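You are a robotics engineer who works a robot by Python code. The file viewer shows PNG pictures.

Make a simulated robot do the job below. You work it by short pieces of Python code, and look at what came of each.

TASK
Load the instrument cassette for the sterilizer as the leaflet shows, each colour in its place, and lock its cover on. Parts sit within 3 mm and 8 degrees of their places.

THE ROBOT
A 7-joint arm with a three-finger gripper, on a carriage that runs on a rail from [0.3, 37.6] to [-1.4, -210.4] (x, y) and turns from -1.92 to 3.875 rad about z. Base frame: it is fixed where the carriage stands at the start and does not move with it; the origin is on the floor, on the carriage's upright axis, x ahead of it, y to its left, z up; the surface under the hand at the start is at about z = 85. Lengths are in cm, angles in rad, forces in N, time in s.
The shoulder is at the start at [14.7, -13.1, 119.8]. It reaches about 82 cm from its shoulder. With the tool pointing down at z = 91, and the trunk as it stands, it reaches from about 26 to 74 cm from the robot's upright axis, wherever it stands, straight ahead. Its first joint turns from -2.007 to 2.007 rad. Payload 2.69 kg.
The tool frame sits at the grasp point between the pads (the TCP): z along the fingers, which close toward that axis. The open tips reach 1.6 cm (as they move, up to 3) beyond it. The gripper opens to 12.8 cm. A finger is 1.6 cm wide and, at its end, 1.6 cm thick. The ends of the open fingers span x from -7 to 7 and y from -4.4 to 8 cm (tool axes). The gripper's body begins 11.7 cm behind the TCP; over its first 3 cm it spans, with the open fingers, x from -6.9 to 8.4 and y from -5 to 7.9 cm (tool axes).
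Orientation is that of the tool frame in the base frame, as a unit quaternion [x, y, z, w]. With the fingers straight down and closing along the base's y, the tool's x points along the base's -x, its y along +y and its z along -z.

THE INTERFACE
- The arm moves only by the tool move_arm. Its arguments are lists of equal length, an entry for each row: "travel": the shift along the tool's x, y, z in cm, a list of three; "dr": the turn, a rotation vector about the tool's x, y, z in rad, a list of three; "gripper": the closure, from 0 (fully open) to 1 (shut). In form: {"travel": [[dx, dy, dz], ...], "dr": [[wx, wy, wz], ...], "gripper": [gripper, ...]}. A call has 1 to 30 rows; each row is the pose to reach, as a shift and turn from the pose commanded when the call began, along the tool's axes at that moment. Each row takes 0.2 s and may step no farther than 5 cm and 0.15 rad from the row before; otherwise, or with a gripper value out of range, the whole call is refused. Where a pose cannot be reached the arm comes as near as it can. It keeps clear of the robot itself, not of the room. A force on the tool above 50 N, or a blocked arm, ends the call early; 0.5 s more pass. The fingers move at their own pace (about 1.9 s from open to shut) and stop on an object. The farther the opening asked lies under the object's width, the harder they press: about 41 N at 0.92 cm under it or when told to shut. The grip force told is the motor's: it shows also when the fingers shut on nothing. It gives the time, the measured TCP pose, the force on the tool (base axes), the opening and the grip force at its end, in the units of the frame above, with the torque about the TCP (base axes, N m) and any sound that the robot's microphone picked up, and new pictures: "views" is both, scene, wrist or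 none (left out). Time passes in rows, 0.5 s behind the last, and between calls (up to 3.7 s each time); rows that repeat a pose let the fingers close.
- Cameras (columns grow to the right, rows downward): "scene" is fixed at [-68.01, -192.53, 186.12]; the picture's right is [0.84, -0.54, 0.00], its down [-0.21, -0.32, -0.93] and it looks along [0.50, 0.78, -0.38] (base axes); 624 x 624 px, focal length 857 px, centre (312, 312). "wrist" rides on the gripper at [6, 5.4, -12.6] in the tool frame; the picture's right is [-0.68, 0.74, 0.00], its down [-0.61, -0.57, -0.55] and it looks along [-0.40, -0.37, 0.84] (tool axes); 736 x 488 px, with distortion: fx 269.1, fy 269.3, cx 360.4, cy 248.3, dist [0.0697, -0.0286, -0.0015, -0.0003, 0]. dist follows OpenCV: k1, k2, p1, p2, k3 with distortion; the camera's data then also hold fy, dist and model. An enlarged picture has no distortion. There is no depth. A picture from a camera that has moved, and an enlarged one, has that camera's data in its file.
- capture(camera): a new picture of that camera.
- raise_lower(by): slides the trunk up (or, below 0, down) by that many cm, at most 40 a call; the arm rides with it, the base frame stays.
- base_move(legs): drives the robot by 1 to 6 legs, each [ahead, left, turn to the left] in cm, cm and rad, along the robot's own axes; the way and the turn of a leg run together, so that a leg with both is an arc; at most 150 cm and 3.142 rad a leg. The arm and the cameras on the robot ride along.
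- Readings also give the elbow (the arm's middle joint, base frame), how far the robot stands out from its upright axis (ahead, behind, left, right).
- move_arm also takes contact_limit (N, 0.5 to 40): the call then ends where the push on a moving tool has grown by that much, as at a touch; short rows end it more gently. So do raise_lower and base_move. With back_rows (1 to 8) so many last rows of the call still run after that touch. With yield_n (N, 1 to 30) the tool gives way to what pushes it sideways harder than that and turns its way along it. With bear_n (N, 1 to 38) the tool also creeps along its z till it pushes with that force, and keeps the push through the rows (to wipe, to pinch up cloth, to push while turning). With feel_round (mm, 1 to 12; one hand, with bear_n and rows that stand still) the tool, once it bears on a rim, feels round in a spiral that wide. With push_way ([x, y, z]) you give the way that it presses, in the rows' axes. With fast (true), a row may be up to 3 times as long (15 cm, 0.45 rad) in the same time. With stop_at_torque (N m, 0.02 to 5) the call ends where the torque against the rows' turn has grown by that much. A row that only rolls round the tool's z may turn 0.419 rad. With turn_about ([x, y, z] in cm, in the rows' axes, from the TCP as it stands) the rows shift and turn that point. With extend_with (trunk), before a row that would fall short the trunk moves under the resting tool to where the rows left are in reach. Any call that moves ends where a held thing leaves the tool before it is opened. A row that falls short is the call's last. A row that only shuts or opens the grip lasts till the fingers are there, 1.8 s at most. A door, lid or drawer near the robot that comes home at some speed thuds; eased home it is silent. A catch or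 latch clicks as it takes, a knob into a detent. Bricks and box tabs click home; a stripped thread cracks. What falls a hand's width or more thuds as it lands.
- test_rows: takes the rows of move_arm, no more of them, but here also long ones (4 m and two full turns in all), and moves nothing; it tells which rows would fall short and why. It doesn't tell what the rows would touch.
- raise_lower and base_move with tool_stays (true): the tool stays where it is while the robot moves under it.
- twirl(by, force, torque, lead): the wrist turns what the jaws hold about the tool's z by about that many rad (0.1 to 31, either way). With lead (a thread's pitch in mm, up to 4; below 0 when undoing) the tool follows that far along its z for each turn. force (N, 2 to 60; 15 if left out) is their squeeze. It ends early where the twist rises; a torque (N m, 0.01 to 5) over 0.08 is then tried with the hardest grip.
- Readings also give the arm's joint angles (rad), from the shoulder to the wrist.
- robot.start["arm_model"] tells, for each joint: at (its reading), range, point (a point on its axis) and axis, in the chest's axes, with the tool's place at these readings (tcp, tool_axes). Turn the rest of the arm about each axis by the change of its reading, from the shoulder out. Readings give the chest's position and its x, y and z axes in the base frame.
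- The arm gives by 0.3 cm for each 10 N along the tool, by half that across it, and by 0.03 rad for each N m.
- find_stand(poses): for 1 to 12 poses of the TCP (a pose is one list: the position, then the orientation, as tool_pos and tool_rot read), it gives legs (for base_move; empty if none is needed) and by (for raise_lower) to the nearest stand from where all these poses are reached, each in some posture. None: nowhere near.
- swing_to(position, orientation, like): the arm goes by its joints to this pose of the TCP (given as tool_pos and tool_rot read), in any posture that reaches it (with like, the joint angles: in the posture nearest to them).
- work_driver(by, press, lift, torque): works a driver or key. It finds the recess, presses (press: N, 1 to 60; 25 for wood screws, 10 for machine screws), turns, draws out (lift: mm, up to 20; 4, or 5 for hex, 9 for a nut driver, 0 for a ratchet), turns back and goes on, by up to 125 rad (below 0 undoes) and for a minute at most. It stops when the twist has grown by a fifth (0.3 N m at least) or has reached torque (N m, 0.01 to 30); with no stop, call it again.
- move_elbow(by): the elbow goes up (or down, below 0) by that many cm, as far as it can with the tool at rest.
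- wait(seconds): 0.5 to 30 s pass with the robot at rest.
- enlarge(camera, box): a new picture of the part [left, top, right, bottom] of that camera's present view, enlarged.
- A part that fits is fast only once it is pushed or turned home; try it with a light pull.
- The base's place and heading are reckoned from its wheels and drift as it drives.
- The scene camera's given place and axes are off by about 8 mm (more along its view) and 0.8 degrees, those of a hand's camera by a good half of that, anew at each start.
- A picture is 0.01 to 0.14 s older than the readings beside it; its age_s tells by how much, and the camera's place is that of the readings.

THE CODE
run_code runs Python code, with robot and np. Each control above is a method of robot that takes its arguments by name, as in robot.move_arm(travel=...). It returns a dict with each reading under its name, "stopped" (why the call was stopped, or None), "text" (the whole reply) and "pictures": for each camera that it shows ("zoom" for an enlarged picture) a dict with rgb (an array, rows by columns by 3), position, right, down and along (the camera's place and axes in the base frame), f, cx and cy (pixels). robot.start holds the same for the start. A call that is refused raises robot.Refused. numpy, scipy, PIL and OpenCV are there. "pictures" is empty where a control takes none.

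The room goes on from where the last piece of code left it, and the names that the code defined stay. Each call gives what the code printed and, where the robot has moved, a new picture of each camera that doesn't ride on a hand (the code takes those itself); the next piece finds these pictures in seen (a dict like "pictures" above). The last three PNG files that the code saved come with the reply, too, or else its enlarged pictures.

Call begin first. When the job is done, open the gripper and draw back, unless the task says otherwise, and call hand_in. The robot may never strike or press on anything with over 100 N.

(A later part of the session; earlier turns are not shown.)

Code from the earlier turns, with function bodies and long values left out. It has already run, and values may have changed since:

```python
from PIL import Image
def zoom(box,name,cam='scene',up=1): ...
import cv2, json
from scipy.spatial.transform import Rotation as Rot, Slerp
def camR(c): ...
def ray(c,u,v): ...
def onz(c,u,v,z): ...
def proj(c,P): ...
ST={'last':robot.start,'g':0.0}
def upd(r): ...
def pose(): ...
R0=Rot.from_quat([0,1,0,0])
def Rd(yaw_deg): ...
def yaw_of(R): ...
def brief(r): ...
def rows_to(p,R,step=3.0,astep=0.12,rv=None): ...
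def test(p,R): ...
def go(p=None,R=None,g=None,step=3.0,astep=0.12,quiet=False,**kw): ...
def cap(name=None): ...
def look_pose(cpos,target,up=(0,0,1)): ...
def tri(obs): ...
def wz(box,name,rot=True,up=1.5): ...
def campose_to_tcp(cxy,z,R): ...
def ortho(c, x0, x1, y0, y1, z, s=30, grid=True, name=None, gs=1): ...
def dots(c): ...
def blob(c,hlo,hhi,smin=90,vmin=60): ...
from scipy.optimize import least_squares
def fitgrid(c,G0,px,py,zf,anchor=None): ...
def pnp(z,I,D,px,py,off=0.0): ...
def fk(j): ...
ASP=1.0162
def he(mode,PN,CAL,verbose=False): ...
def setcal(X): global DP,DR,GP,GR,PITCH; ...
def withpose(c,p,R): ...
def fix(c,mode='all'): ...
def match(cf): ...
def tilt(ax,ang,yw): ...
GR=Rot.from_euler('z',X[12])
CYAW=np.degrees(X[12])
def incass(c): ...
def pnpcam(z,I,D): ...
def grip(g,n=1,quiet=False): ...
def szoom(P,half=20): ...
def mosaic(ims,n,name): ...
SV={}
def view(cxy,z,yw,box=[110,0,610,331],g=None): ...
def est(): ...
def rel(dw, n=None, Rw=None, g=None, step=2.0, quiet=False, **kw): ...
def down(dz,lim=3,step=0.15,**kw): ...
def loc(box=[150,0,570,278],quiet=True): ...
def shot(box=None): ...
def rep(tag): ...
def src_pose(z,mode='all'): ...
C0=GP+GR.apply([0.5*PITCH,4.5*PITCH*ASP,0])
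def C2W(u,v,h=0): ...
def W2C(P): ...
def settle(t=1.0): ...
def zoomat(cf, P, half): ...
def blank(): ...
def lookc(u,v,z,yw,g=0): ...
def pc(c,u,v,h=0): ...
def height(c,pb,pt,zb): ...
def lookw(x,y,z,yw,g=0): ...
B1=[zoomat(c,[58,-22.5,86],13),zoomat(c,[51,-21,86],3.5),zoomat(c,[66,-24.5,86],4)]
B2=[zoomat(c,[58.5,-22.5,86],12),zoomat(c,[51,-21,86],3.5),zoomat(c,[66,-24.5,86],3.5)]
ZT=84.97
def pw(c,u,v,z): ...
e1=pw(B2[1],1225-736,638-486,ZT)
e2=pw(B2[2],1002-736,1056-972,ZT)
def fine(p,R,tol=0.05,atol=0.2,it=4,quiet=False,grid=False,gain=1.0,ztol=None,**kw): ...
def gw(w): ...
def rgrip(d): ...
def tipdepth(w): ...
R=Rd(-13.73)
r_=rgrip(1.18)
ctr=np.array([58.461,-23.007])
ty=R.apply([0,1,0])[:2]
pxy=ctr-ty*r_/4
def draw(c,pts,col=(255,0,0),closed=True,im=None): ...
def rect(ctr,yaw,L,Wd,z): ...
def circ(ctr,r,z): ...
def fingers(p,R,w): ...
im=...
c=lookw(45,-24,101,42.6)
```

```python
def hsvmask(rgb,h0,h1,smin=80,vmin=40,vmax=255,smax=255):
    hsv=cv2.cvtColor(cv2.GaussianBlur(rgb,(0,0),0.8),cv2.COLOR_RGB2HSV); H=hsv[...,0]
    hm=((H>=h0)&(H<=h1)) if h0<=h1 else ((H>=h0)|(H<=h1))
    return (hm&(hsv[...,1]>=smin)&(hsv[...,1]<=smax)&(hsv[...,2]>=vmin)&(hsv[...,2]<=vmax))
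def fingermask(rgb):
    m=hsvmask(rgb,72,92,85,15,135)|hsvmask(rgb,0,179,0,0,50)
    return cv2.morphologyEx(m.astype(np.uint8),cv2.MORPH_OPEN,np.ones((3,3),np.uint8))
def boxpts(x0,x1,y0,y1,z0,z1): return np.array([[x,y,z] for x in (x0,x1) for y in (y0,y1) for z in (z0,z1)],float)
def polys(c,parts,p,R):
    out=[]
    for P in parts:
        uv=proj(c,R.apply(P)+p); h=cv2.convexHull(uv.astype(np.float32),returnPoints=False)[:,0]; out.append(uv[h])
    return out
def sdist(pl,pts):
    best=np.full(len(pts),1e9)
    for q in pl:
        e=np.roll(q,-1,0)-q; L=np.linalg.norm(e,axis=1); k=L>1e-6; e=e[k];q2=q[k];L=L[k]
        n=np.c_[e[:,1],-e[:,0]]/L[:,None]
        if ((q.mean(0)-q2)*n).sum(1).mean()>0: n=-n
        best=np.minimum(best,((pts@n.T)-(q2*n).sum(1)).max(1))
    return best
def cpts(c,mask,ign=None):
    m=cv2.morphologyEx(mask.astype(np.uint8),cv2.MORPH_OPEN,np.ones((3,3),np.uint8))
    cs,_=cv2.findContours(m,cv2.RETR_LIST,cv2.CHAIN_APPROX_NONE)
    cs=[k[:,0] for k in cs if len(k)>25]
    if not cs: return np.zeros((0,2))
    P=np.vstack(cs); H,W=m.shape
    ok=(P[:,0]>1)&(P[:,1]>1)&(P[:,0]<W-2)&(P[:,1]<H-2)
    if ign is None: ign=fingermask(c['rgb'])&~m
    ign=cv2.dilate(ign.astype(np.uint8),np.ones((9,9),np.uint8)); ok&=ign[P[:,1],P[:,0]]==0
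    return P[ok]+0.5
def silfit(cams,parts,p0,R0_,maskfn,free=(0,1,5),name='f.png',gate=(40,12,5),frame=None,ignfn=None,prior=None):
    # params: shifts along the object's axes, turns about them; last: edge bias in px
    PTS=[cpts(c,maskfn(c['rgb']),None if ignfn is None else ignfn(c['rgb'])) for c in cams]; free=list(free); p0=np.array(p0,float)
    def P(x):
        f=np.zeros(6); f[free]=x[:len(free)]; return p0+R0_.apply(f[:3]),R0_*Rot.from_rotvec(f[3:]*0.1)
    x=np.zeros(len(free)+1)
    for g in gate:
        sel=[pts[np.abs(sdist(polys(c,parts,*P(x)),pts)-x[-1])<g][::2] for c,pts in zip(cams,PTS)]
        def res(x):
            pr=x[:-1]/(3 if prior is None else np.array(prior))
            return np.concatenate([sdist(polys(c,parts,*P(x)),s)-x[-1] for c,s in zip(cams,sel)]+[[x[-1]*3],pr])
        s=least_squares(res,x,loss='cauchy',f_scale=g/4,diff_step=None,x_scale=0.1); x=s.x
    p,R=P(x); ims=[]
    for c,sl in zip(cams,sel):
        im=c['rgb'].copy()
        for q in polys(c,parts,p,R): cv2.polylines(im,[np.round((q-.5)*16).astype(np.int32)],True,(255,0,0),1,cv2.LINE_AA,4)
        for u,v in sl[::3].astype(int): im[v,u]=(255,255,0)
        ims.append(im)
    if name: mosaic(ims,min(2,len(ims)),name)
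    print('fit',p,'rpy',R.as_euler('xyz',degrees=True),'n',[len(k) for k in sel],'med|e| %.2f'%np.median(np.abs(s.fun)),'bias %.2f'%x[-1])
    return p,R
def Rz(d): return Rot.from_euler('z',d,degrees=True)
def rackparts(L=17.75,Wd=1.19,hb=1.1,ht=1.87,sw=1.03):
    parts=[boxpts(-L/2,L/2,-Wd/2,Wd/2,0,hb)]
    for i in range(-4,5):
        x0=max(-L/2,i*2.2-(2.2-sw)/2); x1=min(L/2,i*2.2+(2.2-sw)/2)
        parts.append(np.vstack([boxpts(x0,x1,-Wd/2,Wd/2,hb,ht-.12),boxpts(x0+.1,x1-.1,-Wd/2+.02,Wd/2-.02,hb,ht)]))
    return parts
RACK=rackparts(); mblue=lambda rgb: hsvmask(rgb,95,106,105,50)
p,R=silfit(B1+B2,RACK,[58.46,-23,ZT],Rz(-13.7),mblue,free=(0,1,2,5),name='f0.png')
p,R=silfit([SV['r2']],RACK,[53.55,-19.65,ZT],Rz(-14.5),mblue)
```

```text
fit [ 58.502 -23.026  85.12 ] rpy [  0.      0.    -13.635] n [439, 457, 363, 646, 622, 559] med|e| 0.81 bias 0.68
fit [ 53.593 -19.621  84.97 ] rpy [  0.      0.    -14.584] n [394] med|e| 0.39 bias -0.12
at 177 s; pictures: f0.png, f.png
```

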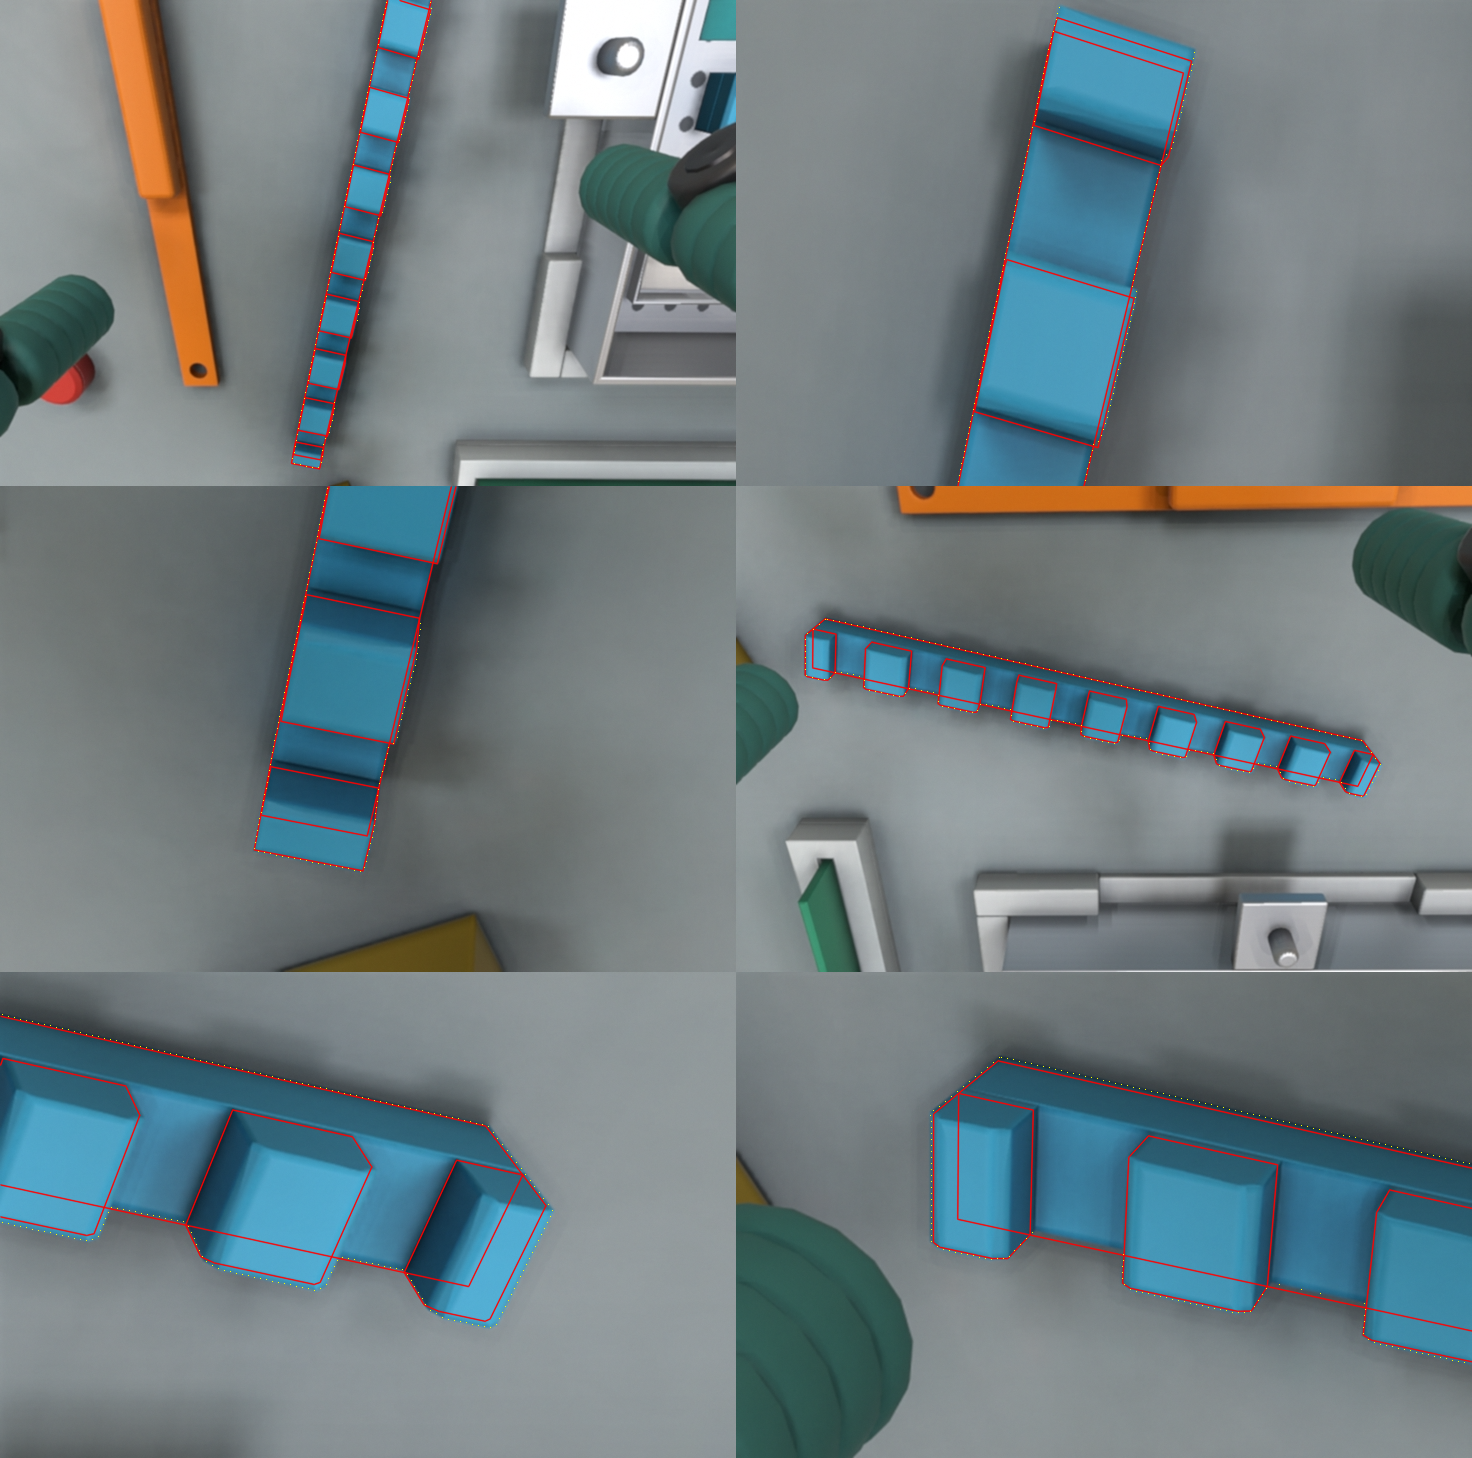

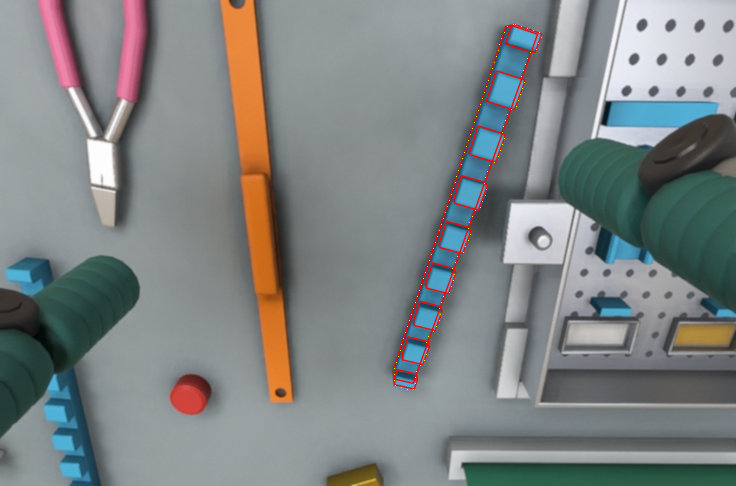

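```python
ZT=85.0
RACK=rackparts(17.72,1.2,1.15,1.95,1.03)
def overlay_fingers(c,im,w=None):
    w=ST['last']['gripper_width'] if w is None else w
    for f in fingers(c['p'],c['R'],w): im=draw(c,circ(f,0.8,f[2]),(255,255,0),im=im)
    return im
def tcp_for(pobj,yaw,width,s=0.0):
    # object along tool x, object's centre at tool x = s
    R=Rd(yaw); return np.array(pobj[:2])-R.apply([s,rgrip(width)/4,0])[:2],R
pobj,Robj=np.array([53.593,-19.621,ZT]),Rz(-14.584)
pxy,R=tcp_for(pobj,-14.58,1.2,2.2)
go([*pxy,96],R,g=gw(3.6),quiet=True); settle(0.5); go([*pxy,91.0],R,step=1.0,contact_limit=4); fine([*pxy,91.0],R)
c=fix(shot([130,0,600,310]))
p2,R2=silfit([c],RACK,pobj,Robj,mblue)
im=overlay_fingers(c,np.array(Image.open('f.png'))); Image.fromarray(im).save('f.png')
```

```text
t 182.5 pos [ 55.67 -20.62  90.76] yaw -14.9 z [ 0.006  0.001 -1.   ] F [-1.0, 0.1, -0.6] T [-0.02, -0.03, -0.01] w 3.6 ff 0.0 stop None 
  fine 0 err [-0.055 -0.023  0.052] [-0.026  0.337  0.338] 
  fine 1 err [-0.076  0.015  0.081] [-0.232 -0.08  -0.199] 
  fine 2 err [ 0.125  0.051 -0.041] [ 0.128 -0.42   0.303] 
  fine 3 err [-0.132 -0.078 -0.008] [ 0.032  0.336 -0.135] 
  fine 4 err [ 0.143  0.099 -0.015] [ 0.045  0.334 -0.17 ] 
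fit [ 53.516 -19.731  85.   ] rpy [  0.      0.    -14.497] n [198] med|e| 0.74 bias -0.05
at 190 s; pictures: scene, f.png
```

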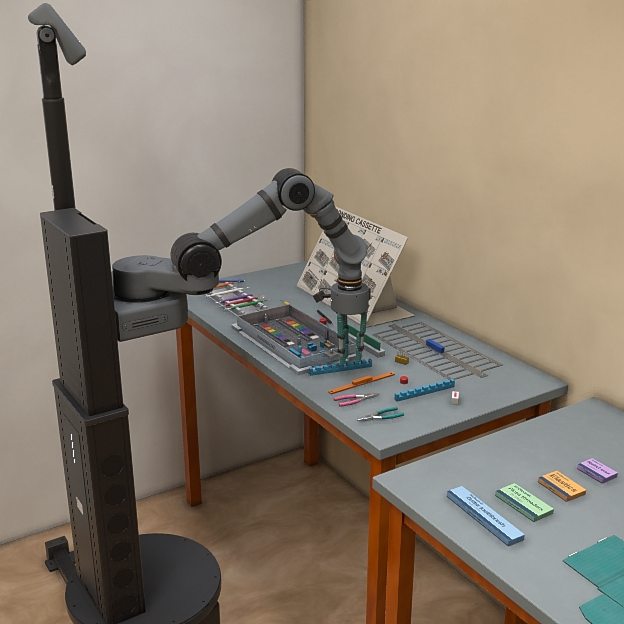

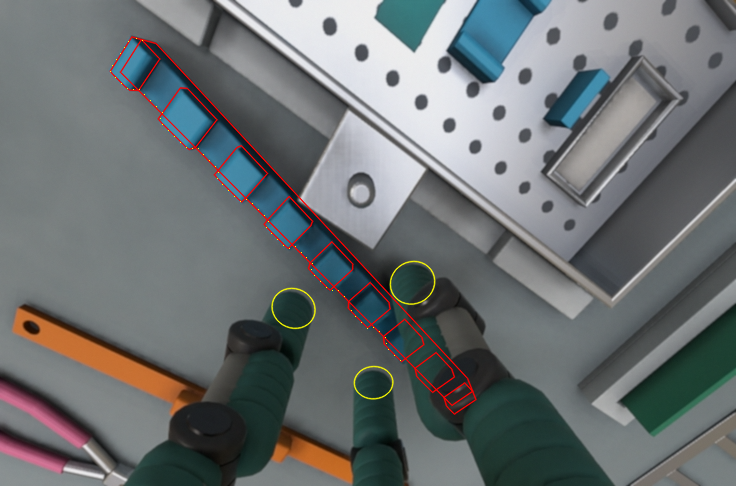

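```python
def fingermask(rgb):
    m=hsvmask(rgb,72,91,85,15,135)|hsvmask(rgb,0,179,0,0,55,smax=70)
    return cv2.morphologyEx(m.astype(np.uint8),cv2.MORPH_OPEN,np.ones((3,3),np.uint8))
def fine(p,R,tol=0.06,atol=0.25,ttol=0.6,it=3,quiet=False,grid=False,gain=0.8,ztol=0.08,**kw):
    p=np.array(p,float); settle(1.0)
    for k in range(it+1):
        if grid: c=loc(); pe,Re=c['p'],c['R']
        else: pe,Re=est()
        d=p-pe; dR=R*Re.inv(); a=np.degrees(dR.as_rotvec()); need=np.abs(a)>[ttol,ttol,atol]
        if not quiet: print('  fine',k,'err',d,a, c['n'] if grid else '')
        if (np.abs(d[:2]).max()<tol and abs(d[2])<ztol and not need.any()) or k==it: break
        r=rel(d*gain,Rw=Rot.from_rotvec(np.radians(a*need)*0.7),quiet=True,**kw)
        if r['stopped']: brief(r); break
        settle(1.0)
    ST['pe']=(pe,Re); return pe,Re
def close_to(w,n=5):
    g0=ST['g']; g=gw(w); ST['g']=g
    gs=[float(g0+(g-g0)*(i+1)/n) for i in range(n)]+[g]
    r=upd(robot.move_arm(travel=[[0,0,0]]*len(gs),dr=[[0,0,0]]*len(gs),gripper=gs)); brief(r); return r
pxy,R=tcp_for([53.56,-19.67],-14.55,1.2,2.2)
go([*pxy,88.65],R,step=0.5,contact_limit=4); fine([*pxy,88.6],R,tol=0.1,it=1)
r=close_to(1.65)
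settle(); cg=fix(shot([130,0,600,310])); p2,R2=silfit([cg],RACK,[53.56,-19.67,ZT],Robj,mblue,name='f0.png')
def intool(c,p,R): return c['R'].inv().apply(p-c['p']),c['R'].inv()*R
def fromtool(c,h): return c['p']+c['R'].apply(h[0]),c['R']*h[1]
HOLD=intool(cg,p2,R2); print(HOLD[0],(R0*HOLD[1]).as_euler('xyz',degrees=True))
rel([0,0,1.5],step=0.4,contact_limit=6); settle()
c=fix(shot([130,0,600,310])); p2,R2=silfit([c],RACK,*fromtool(c,HOLD),mblue,free=(0,1,4,5))
h=intool(c,p2,R2); print(h[0],(R0*h[1]).as_euler('xyz',degrees=True))
```

```text
t 191.2 pos [ 55.58 -20.78  88.74] yaw -14.2 z [-0.001  0.004 -1.   ] F [0.8, 0.6, -0.1] T [-0.01, -0.01, 0.01] w 3.58 ff 0.1 stop None 
  fine 0 err [-0.052  0.055 -0.184] [-0.236 -0.094 -0.251] 
  fine 1 err [-0.08  -0.071  0.029] [-0.04  -0.237  0.173] 
t 195.4 pos [ 55.53 -20.64  88.54] yaw -14.7 z [-0.004  0.001 -1.   ] F [-0.6, 0.5, 0.1] T [0.0, -0.02, -0.01] w 2.13 ff 16.5 stop None 
fit [ 53.408 -19.751  85.   ] rpy [  0.     0.   -15.15] n [335] med|e| 1.05 bias -3.69
[2.371 0.255 3.574] [ 0.023 -0.244 -0.426]
t 197.6 pos [ 55.64 -20.53  89.97] yaw -14.7 z [-0.004  0.001 -1.   ] F [1.2, -0.2, 0.0] T [-0.01, 0.03, -0.02] w 2.13 ff 15.8 stop None 
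fit [ 53.301 -19.803  86.458] rpy [ -0.013   1.073 -15.289] n [323] med|e| 0.98 bias -7.43
[2.417 0.156 3.575] [ 0.022  0.826 -0.54 ]
at 199 s; pictures: scene, f0.png, f.png
```

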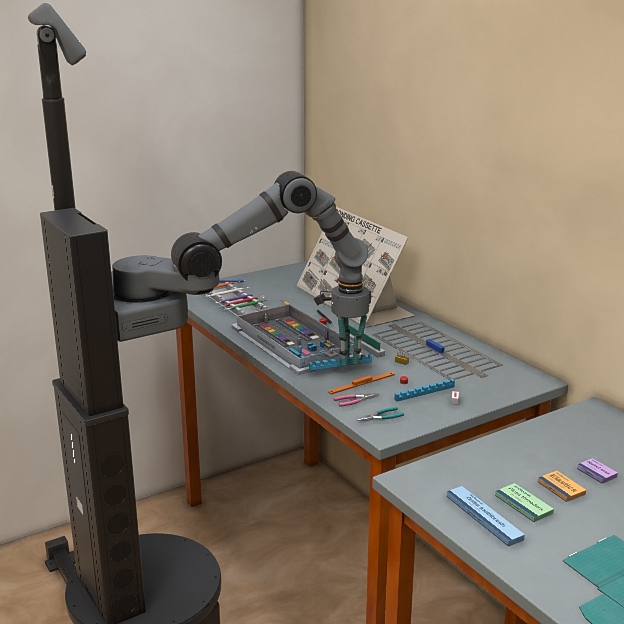

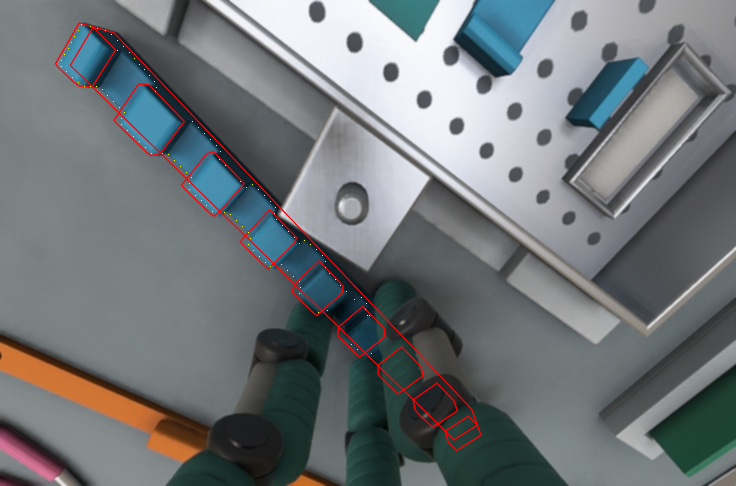

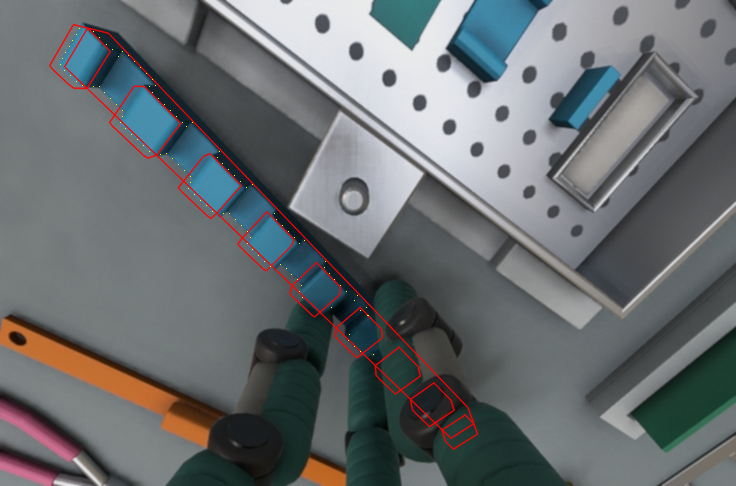

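```python
mblue=lambda rgb: hsvmask(rgb,94,110,115,15)
p2,R2=silfit([cg],RACK,[53.56,-19.67,ZT],Robj,mblue,name='f0.png'); HOLD=intool(cg,p2,R2); print(HOLD[0],(R0*HOLD[1]).as_euler('xyz',degrees=True))
rel([0,0,6.5],step=1.5,contact_limit=8)
def tcp_place(pobj,yaw_obj,h):
    # tool upright; object yaw as asked
    dy=(R0*h[1]).as_euler('xyz',degrees=True)[2]; R=Rd(yaw_obj-dy); return np.array(pobj)-R.apply(h[0]),R
T=C2W(4,6.975,0); YT=-90+CYAW
p,R=tcp_place(T+[0,0,7.2],YT,HOLD); print(p,test(p,R))
go(p,R,step=2,astep=0.08); 
p,R=tcp_place(T+[0,0,2.0],YT,HOLD); go(p,R,step=1,contact_limit=5); settle()
c=loc([110,0,580,310],quiet=False); p2,R2=silfit([c],RACK,*fromtool(c,HOLD),mblue,free=(0,1,5)); h=intool(c,p2,R2); print(h[0],(R0*h[1]).as_euler('xyz',degrees=True),W2C(p2))
```

```text
fit [ 53.505 -19.645  85.   ] rpy [  0.      0.    -14.735] n [301] med|e| 0.57 bias -0.90
[2.304 0.383 3.574] [ 0.021 -0.244 -0.011]
t 201.6 pos [ 55.4  -20.54  96.4 ] yaw -14.7 z [-0.004  0.001 -1.   ] F [0.0, 0.6, 0.1] T [0.01, 0.01, 0.0] w 2.13 ff 15.8 stop None 
[56.498  7.887 96.227] every row is in reach
t 205.4 pos [56.59  7.85 96.19] yaw -90.2 z [-0.006  0.003 -1.   ] F [-0.4, 0.3, 0.7] T [-0.01, 0.0, 0.03] w 2.13 ff 15.8 stop None 
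t 207.8 pos [56.55  7.85 91.14] yaw -90.6 z [ 0.006 -0.006 -1.   ] F [1.1, 0.5, -1.1] T [-0.03, -0.01, 0.03] w 2.13 ff 15.6 stop None 
loc n 64 corr [ 0.035 -0.094 -0.028] [0.015 0.025 0.038]
fit [57.057  9.99  87.565] rpy [  0.329  -0.538 -90.303] n [259] med|e| 1.16 bias -2.78
[2.333 0.371 3.574] [ 0.02  -0.244  0.315] [4.16  6.778 2.113]
at 209 s; pictures: scene, f0.png, f.png
```

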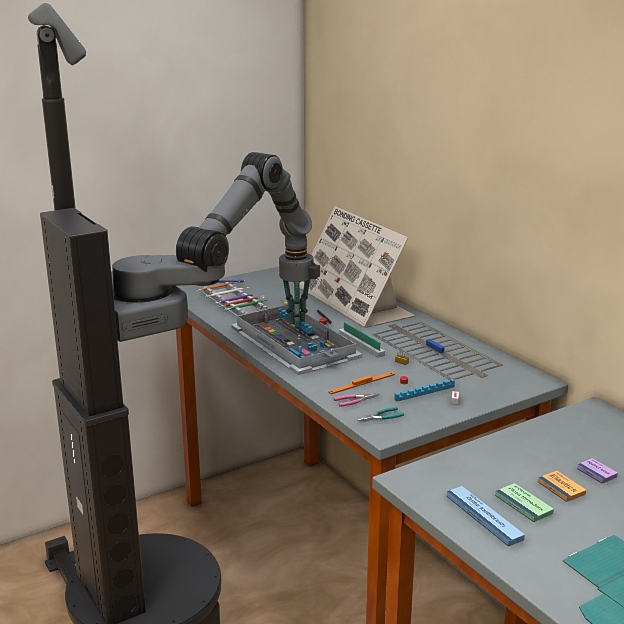

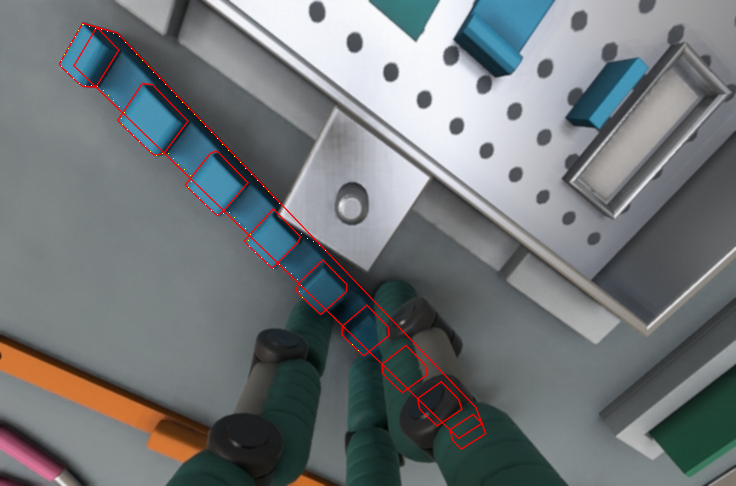

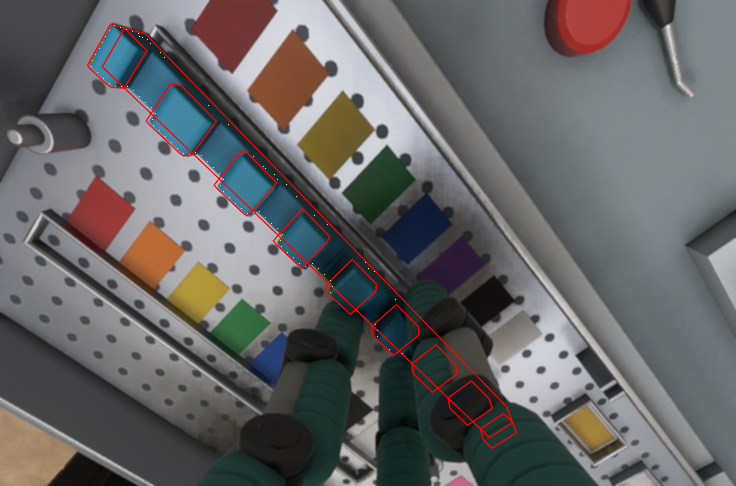

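```python
HOLD=(np.array([2.29,0.43,3.574]),R0.inv()*Rz(0.05))
def servo(T,yaw,h,tol=0.04,atol=0.15,it=6,gain=0.8,box=[110,0,580,310],ztol=0.12,quiet=False):
    # bring the held thing's origin to T with yaw; measured on the floor grid
    for k in range(it+1):
        settle(1.0); c=loc(box); p,Ro=fromtool(c,h); d=np.array(T)-p; e=Ro.as_euler('xyz',degrees=True); dy=(yaw-e[2]+180)%360-180
        tl=np.degrees((Rd(yaw_of(c['R']))*c['R'].inv()).as_rotvec())
        if not quiet: print('  servo',k,'err',d,'yaw %.2f'%dy,'tilt',tl[:2],c['n'])
        if (np.abs(d[:2]).max()<tol and abs(dy)<atol and abs(d[2])<ztol) or k==it: break
        a=np.array([tl[0]*(abs(tl[0])>0.7)*0.6,tl[1]*(abs(tl[1])>0.7)*0.6,dy*0.7*(abs(dy)>atol)])
        r=rel(d*gain,Rw=Rot.from_rotvec(np.radians(a)),quiet=True,contact_limit=6,turn_about=[float(v) for v in h[0]])
        if r['stopped']: brief(r); break
    return c
rel([-0.1,0.2,-1.2],step=0.4,contact_limit=4)
c=servo(T+[0,0,0.85],YT,HOLD)
def showheld(c,parts,h,P,half,extra=[]):
    z=zoomat(c,P,half); im=z['rgb'].copy()
    for q in polys(z,parts,*fromtool(c,h)): cv2.polylines(im,[np.round((q-.5)*16).astype(np.int32)],True,(255,0,0),1,cv2.LINE_AA,4)
    for e in extra: im=draw(z,e,(255,255,0),im=im)
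    return im
chan=lambda u:[rect(C2W(u,6.975),YT,17.8,1.26,C0[2]+0.5)]
mosaic([showheld(c,RACK,HOLD,C2W(4,14.5,1.5),3.5,chan(4)),showheld(c,RACK,HOLD,C2W(4,8,1.5),3.5,chan(4))],2,'m.png')
```

```text
t 210.0 pos [56.47  8.04 89.92] yaw -90.6 z [ 0.006 -0.006 -1.   ] F [0.7, 0.3, -0.4] T [-0.01, 0.02, -0.01] w 2.13 ff 15.6 stop None 
  servo 0 err [-0.122  0.022 -0.103] yaw 0.13 tilt [0.245 0.317] 63
  servo 1 err [-0.041 -0.038  0.011] yaw 0.11 tilt [0.256 0.321] 63
  servo 2 err [ 0.014  0.043 -0.073] yaw 0.12 tilt [0.278 0.304] 58
  servo 3 err [ 0.089 -0.012 -0.067] yaw 0.13 tilt [0.238 0.327] 63
  servo 4 err [-0.051 -0.045  0.048] yaw 0.11 tilt [0.25  0.333] 61
  servo 5 err [-0.048 -0.044  0.05 ] yaw 0.12 tilt [0.25  0.334] 60
  servo 6 err [-0.08   0.09  -0.036] yaw 0.12 tilt [0.266 0.311] 61
at 220 s; pictures: scene, m.png
```

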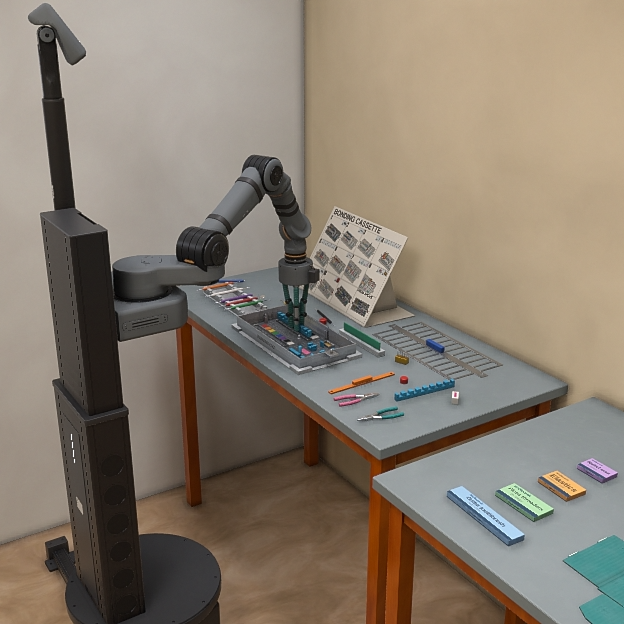

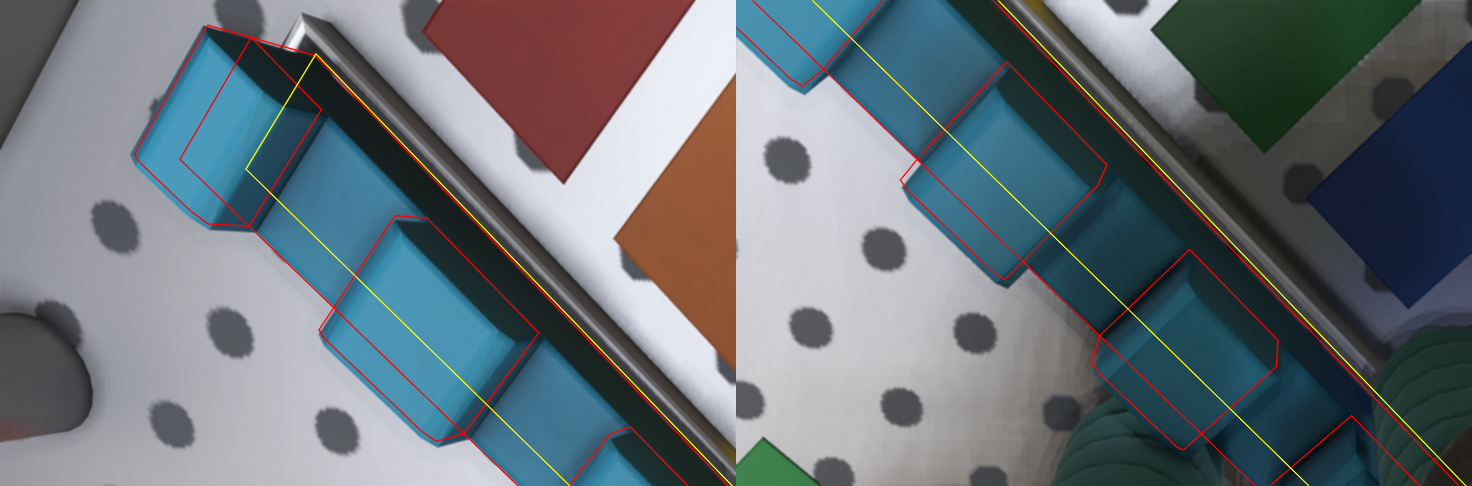

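```python
def state(h,box=[110,0,580,310]):
    settle(0.8); c=loc(box); p,Ro=fromtool(c,h); print('  held at',W2C(p),'rpy',Ro.as_euler('xyz',degrees=True)-[0,0,CYAW],'F',ST['last'].get('mean force'),'T',ST['last']['ft_torque'],'n',c['n']); return c
rel([-0.05,0.07,-0.2],contact_limit=4); c=state(HOLD)
r=down(1.0,lim=5,step=0.07); c=state(HOLD)
mosaic([showheld(c,RACK,HOLD,C2W(4,14.5,1),3.5,chan(4)),showheld(c,RACK,HOLD,C2W(4,8,1),3.5,chan(4))],2,'m.png')
```

```text
t 220.7 pos [56.33  8.04 89.77] yaw -90.6 z [ 0.007 -0.004 -1.   ] F [-0.2, 0.4, -1.1] T [-0.06, -0.04, 0.03] w 2.13 ff 15.0 stop None 
  held at [3.976 6.966 0.725] rpy [  0.335  -0.248 -90.112] F [-0.15, 0.0, -0.19] T [-0.06, -0.02, 0.02] n 60
t 225.4 pos [56.37  8.01 88.83] yaw -90.5 z [ 0.007  0.001 -1.   ] F [1.3, -0.4, 0.7] T [0.02, 0.0, 0.0] w 2.13 ff 15.8 stop stopped in row 15: the force on the tool changed by as much as was asked; the commanded pose now lies on the row's line, as far along as the tool got SOUND ['heard: snap']
  held at [ 3.978  7.039 -0.15 ] rpy [  0.397   0.15  -90.043] F [1.15, 0.94, -0.35] T [0.05, 0.05, 0.03] n 58
at 226 s; pictures: scene, m.png
```

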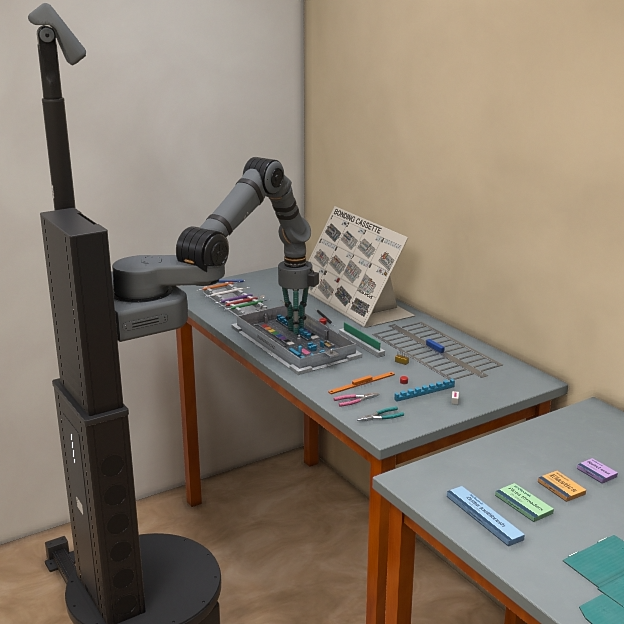

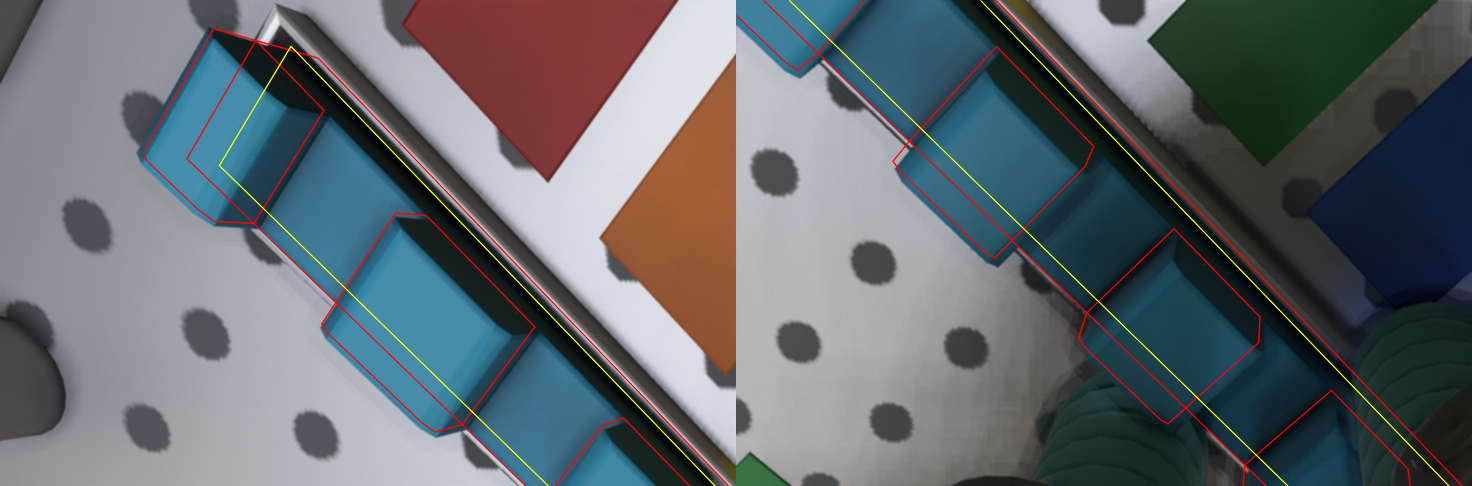

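```python
DP=DP+[0,0,0.15]; GP=GP-[0,0,0.15]; C0=C0-[0,0,0.15]
close_to(3.4,3); rel([0,0,3],step=0.7,contact_limit=5); rel([0,0,4],g=0,quiet=True)
c=lookc(-3,7,97,42.6); z=zoomat(c,C2W(4,7,1),11)
p2,R2=silfit([z],RACK,C2W(4,6.975,0),Rz(YT),mblue,free=(0,1,5),name='f0.png'); print(W2C(p2))
go([56,-10,100],Rd(42.6),quiet=True)
c=lookw(55,-42,96,42.6); z=zoomat(c,[64,-42.5,86],12)
pobj,Robj=silfit([z],RACK,[64.2,-42.7,ZT],Rz(-5),mblue)
```

```text
t 227.3 pos [56.31  8.05 88.82] yaw -90.8 z [ 0.004 -0.004 -1.   ] F [-0.4, 1.0, -0.3] T [-0.02, -0.02, -0.02] w 3.36 ff 0.0 stop None 
t 229.0 pos [56.38  8.13 92.16] yaw -90.8 z [ 0.006 -0.003 -1.   ] F [-0.4, 0.2, 0.5] T [0.02, -0.02, 0.0] w 3.36 ff 0.1 stop None 
loc n 89 corr [ 0.106 -0.023 -0.028] [-0.046  0.029  0.039]
fit [56.91  10.192 85.303] rpy [  0.      0.    -90.419] n [600] med|e| 0.53 bias -1.40
[4.012 6.979 0.   ]
fit [ 64.016 -42.665  85.   ] rpy [ 0.     0.    -5.555] n [286] med|e| 0.39 bias -0.96
at 242 s; pictures: scene, f0.png, f.png
```

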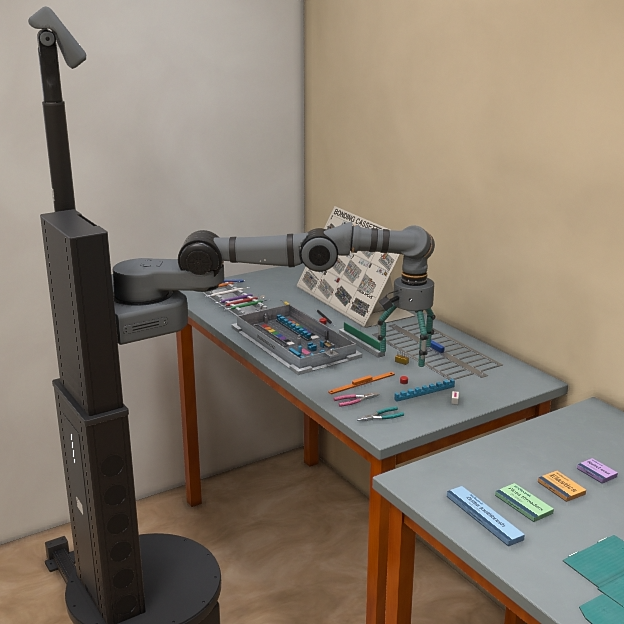

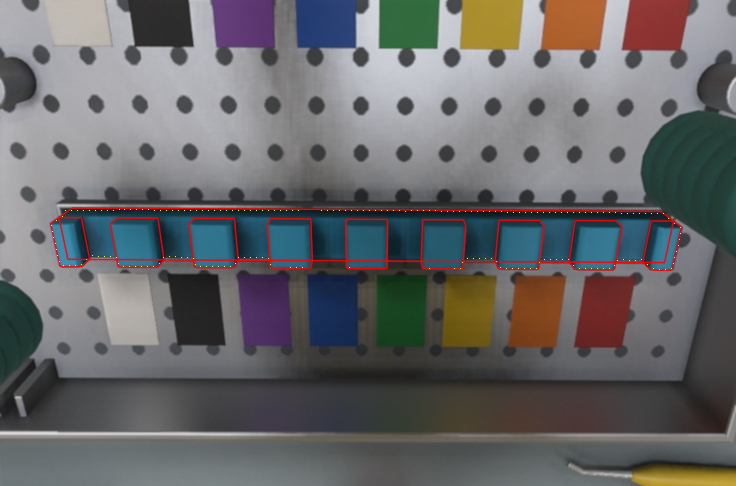

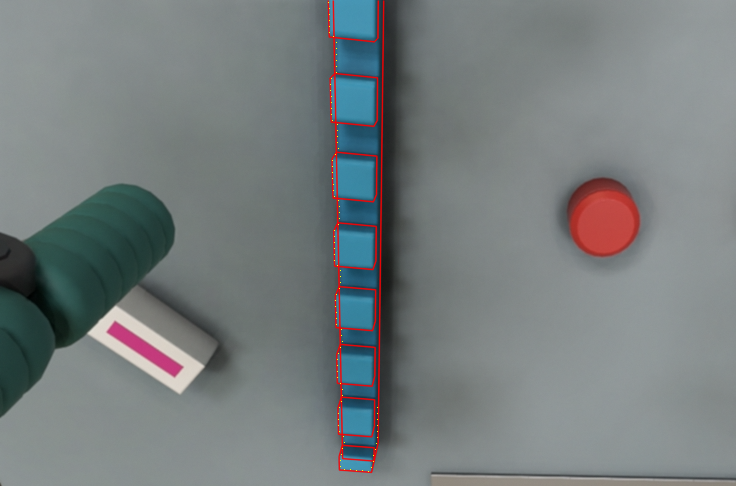

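```python
pxy,R=tcp_for(pobj,-5.55,1.2,0)
print(test([*pxy,88.5],R)); 
pxy2,R=tcp_for(pobj,-5.55,1.2,-2.2); print(test([*pxy2,88.5],R))
for n,P in dict(rack=[*pxy,88.5],white=[67.5,-50,88.5],bur=[70.8,-24.5,88.5],div=[69,-9,90],cover=[84,-23,89],black=[71,13,88],yel=[66.5,25,88],blue=[60.5,59,88],orange=[53.5,53,89]).items():
    print(n,robot.find_stand(poses=[[*map(float,P),0,1,0,0],[*map(float,P[:2]),96,0,1,0,0]])['text'])
```

```text
would fall short: row 1, 2, 3, 4, 5, 6, 7 (row 1: the arm is stretched; short by 1.1 cm and 0.087 rad; no clear posture reaches the last pose from here; it does with the tool turned by [-0.017, -0.262, 0.0] rad about the base axes; with extend_with the robot looks for a place from which the rows are in reach)
would fall short: row 2, 3, 4, 5, 6, 7 (row 2: the arm is stretched; short by 1.4 cm and 0.122 rad; no clear posture reaches the last pose from here; it does with the tool turned by [-0.017, -0.262, 0.0] rad about the base axes; with extend_with the robot looks for a place from which the rows are in reach)
rack legs: [[-0.25, -36.99, 0.0], [0.0, 0.0, 0.262]]
by: 0.0
white legs: [[-0.31, -45.0, 0.0], [0.0, 0.0, 0.262]]
by: 0.0
bur legs: [[-0.11, -15.66, 0.0], [0.0, 0.0, 0.262]]
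by: 0.0
div legs: [[0.0, 0.0, 0.262]]
by: 0.0
cover legs: None
by: None
black legs: [[0.1, 14.34, 0.0], [0.0, 0.0, 0.262]]
by: 0.0
yel legs: [[0.16, 23.01, 0.0], [0.0, 0.0, 0.262]]
by: 0.0
blue legs: [[0.25, 37.36, 0.0], [0.0, 0.0, 0.524]]
by: 0.0
orange legs: [[0.25, 36.84, 0.0]]
by: 0.0
at 242 s; pictures: scene
```

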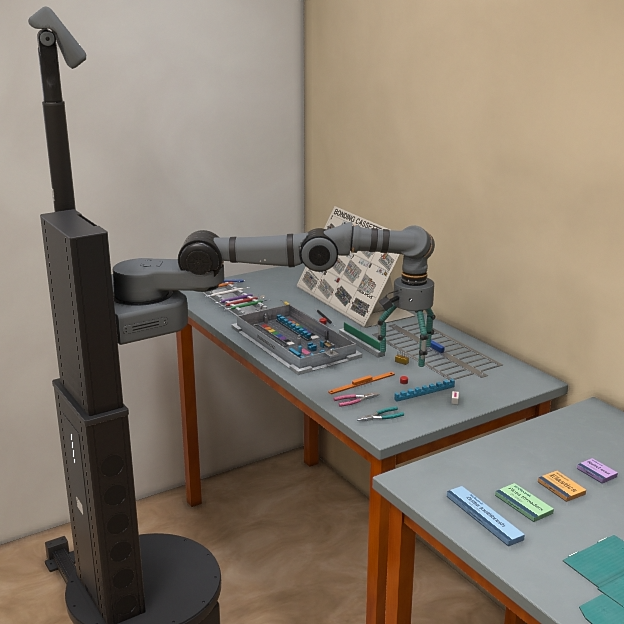

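```python
print(ST['last']['text'])
DRIFT=[Rot.identity(),np.zeros(3)]
def pose():
    r=ST['last']; return DRIFT[0].apply(np.array(r['tool_pos'],float))+DRIFT[1],DRIFT[0]*Rot.from_quat(r['tool_rot'])
_src=src_pose
def src_pose(z,mode='all'):
    p,R=_src(z); return DRIFT[0].apply(p)+DRIFT[1],DRIFT[0]*R
def reloc(n=2):
    # adjust the drift from grid fixes at the present pose
    for k in range(n):
        z=shot([150,0,570,278]); cf=fix(z); I,D=match(cf)
        obj=GP+GR.apply(np.c_[I*[PITCH,PITCH*ASP],np.zeros(len(I))])
        def res(x):
            c2=withpose(cf,cf['p']+x[:3],Rot.from_rotvec(x[3:])*cf['R']); return np.r_[(proj(c2,obj)-D-.5).ravel()/0.35,x[3:5]/0.0012]
        s=least_squares(res,np.zeros(6),loss='soft_l1'); x=s.x
        Q=Rot.from_rotvec([0,0,x[5]]); t=cf['p']+[x[0],x[1],0]-Q.apply(cf['p'])
        DRIFT[0]=Q*DRIFT[0]; DRIFT[1]=Q.apply(DRIFT[1])+t
        print('reloc',len(I),I.min(0),I.max(0),x[:3],np.degrees(x[3:]),'drift',DRIFT[1],np.degrees(DRIFT[0].as_rotvec()[2]))
    return fix(z)
def drive(left,turn=0.0,stay=False):
    h=ST['last']['robot x, y, heading'][2]; dx=left*0.00685
    legs=[[float(np.cos(h)*dx+np.sin(h)*left),float(-np.sin(h)*dx+np.cos(h)*left),0.0]] if left else []
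    if turn: legs.append([0.0,0.0,float(turn)])
    r=upd(robot.base_move(legs=legs,**({'tool_stays':True} if stay else {}))); brief(r); print(r['robot x, y, heading'],r['joint angles']); return r
go([55,-20,100],Rd(42.6),quiet=True); go([55,5,100],Rd(42.6))
drive(-25)
R=Rd(42.6); go(campose_to_tcp(C2W(-5,-3)[:2],99,R),R); settle()
c=reloc(); ortho(incass(c),-10,10,-18,18,0,s=25,name='o1.png',gs=2);
```

```text
time_s: 241.7
tool_pos: [62.29, -38.18, 96.43]
tool_rot: [-0.363, 0.932, -0.001, -0.002]
force: [-0.3, -0.3, -0.3]
mean force: [-0.22, 0.13, -0.02]
ft_torque: [0.01, 0.01, 0.02]
gripper_width: 12.75
finger_force: 0.1
joint angles: [0.625, -0.038, 1.393, 0.257, -0.569, 1.805, -1.897]
elbow: [42.66, -25.15, 122.85]
trunk travel left (down, up): [-82.7, 16.3]
robot x, y, heading: [-0.36, 0.07, -0.001]
stands out: [71.1, 21.9, 58.7, 231.4]
chest position: [-0.0, -0.02, 121.05]
chest axes: [[1.0, 0.0, 0.0], [0.0, 1.0, 0.0], [0.0, 0.0, 1.0]]
t 246.1 pos [ 55.04   4.9  100.09] yaw 42.7 z [-0.001  0.004 -1.   ] F [-0.2, -0.4, -0.6] T [0.02, 0.02, 0.02] w 12.75 ff 0.1 stop None 
t 248.2 pos [ 54.82 -20.33 100.11] yaw 42.5 z [ 0.001  0.003 -1.   ] F [-0.4, 0.3, -0.2] T [0.06, -0.02, -0.04] w 12.75 ff 0.1 stop None 
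[-0.23, -24.76, -0.008] [0.653, -1.025, 0.649, 1.703, -0.239, 0.918, -0.618]
t 250.6 pos [55.99  0.63 98.98] yaw 42.5 z [ 0.001  0.003 -1.   ] F [0.4, -0.7, -0.3] T [0.01, 0.0, 0.0] w 12.75 ff 0.1 stop None 
reloc 141 [-5. -9.] [ 7. 15.] [-0.013  0.031 -0.007] [ 0.047 -0.065 -0.036] drift [-0.014  0.066  0.   ] -0.03553692474296612
reloc 141 [-5. -9.] [ 7. 15.] [ 0.     0.    -0.007] [ 0.046 -0.065 -0.   ] drift [-0.014  0.066  0.   ] -0.035556116666387805
at 252 s; pictures: scene, o1.png
```

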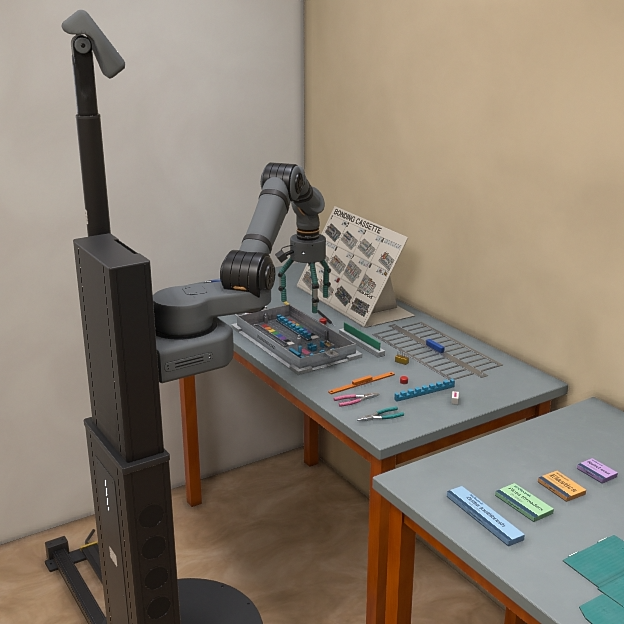

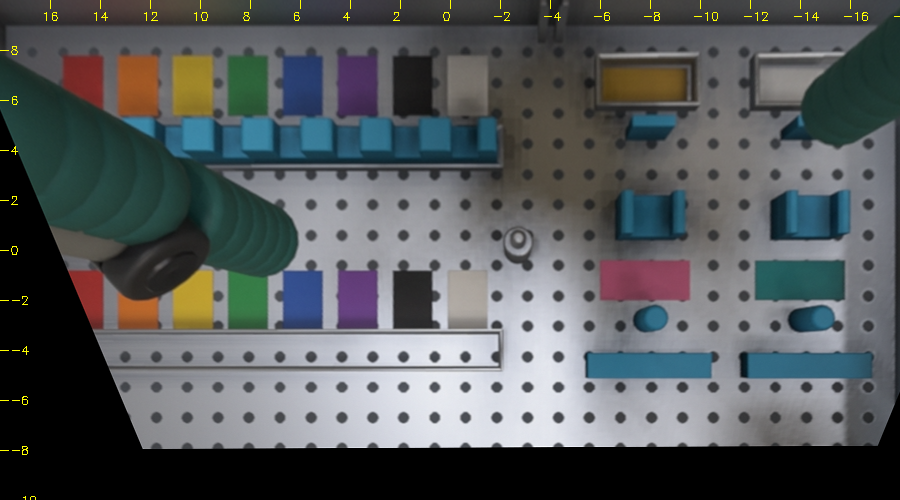

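```python
_go=go
def go(p=None,R=None,**kw):
    r=_go(p,R,**kw)
    if p is not None:
        e=np.linalg.norm(pose()[0]-np.array(p,float))
        if e>0.8 and not r['stopped']: print('WARNING short by',e,r['text'][-300:])
    return r
pxy,R=tcp_for(pobj,-5.55,1.2,0); print(test([*pxy,88.5],R))
go([58,-25,100],R,quiet=True); go([*pxy,96],R,g=gw(4.2),quiet=True); settle(0.5); go([*pxy,91.2],R,step=1.0,contact_limit=4); settle()
c=fix(shot([130,0,600,310]))
pobj,Robj=silfit([c],RACK,pobj,Robj,mblue)
im=overlay_fingers(c,np.array(Image.open('f.png'))); Image.fromarray(im).save('f.png'); print(ST['last']['joint angles'])
```

```text
every row is in reach
t 258.4 pos [ 64.13 -43.21  91.41] yaw -5.4 z [ 0.004 -0.    -1.   ] F [0.4, 0.1, 1.0] T [-0.02, -0.01, 0.03] w 4.24 ff 0.1 stop None 
fit [ 63.959 -42.594  85.   ] rpy [ 0.     0.    -5.519] n [260] med|e| 0.34 bias -1.03
[0.709, -0.539, 1.072, 1.21, -0.265, 1.0, -0.349]
at 259 s; pictures: scene, f.png
```

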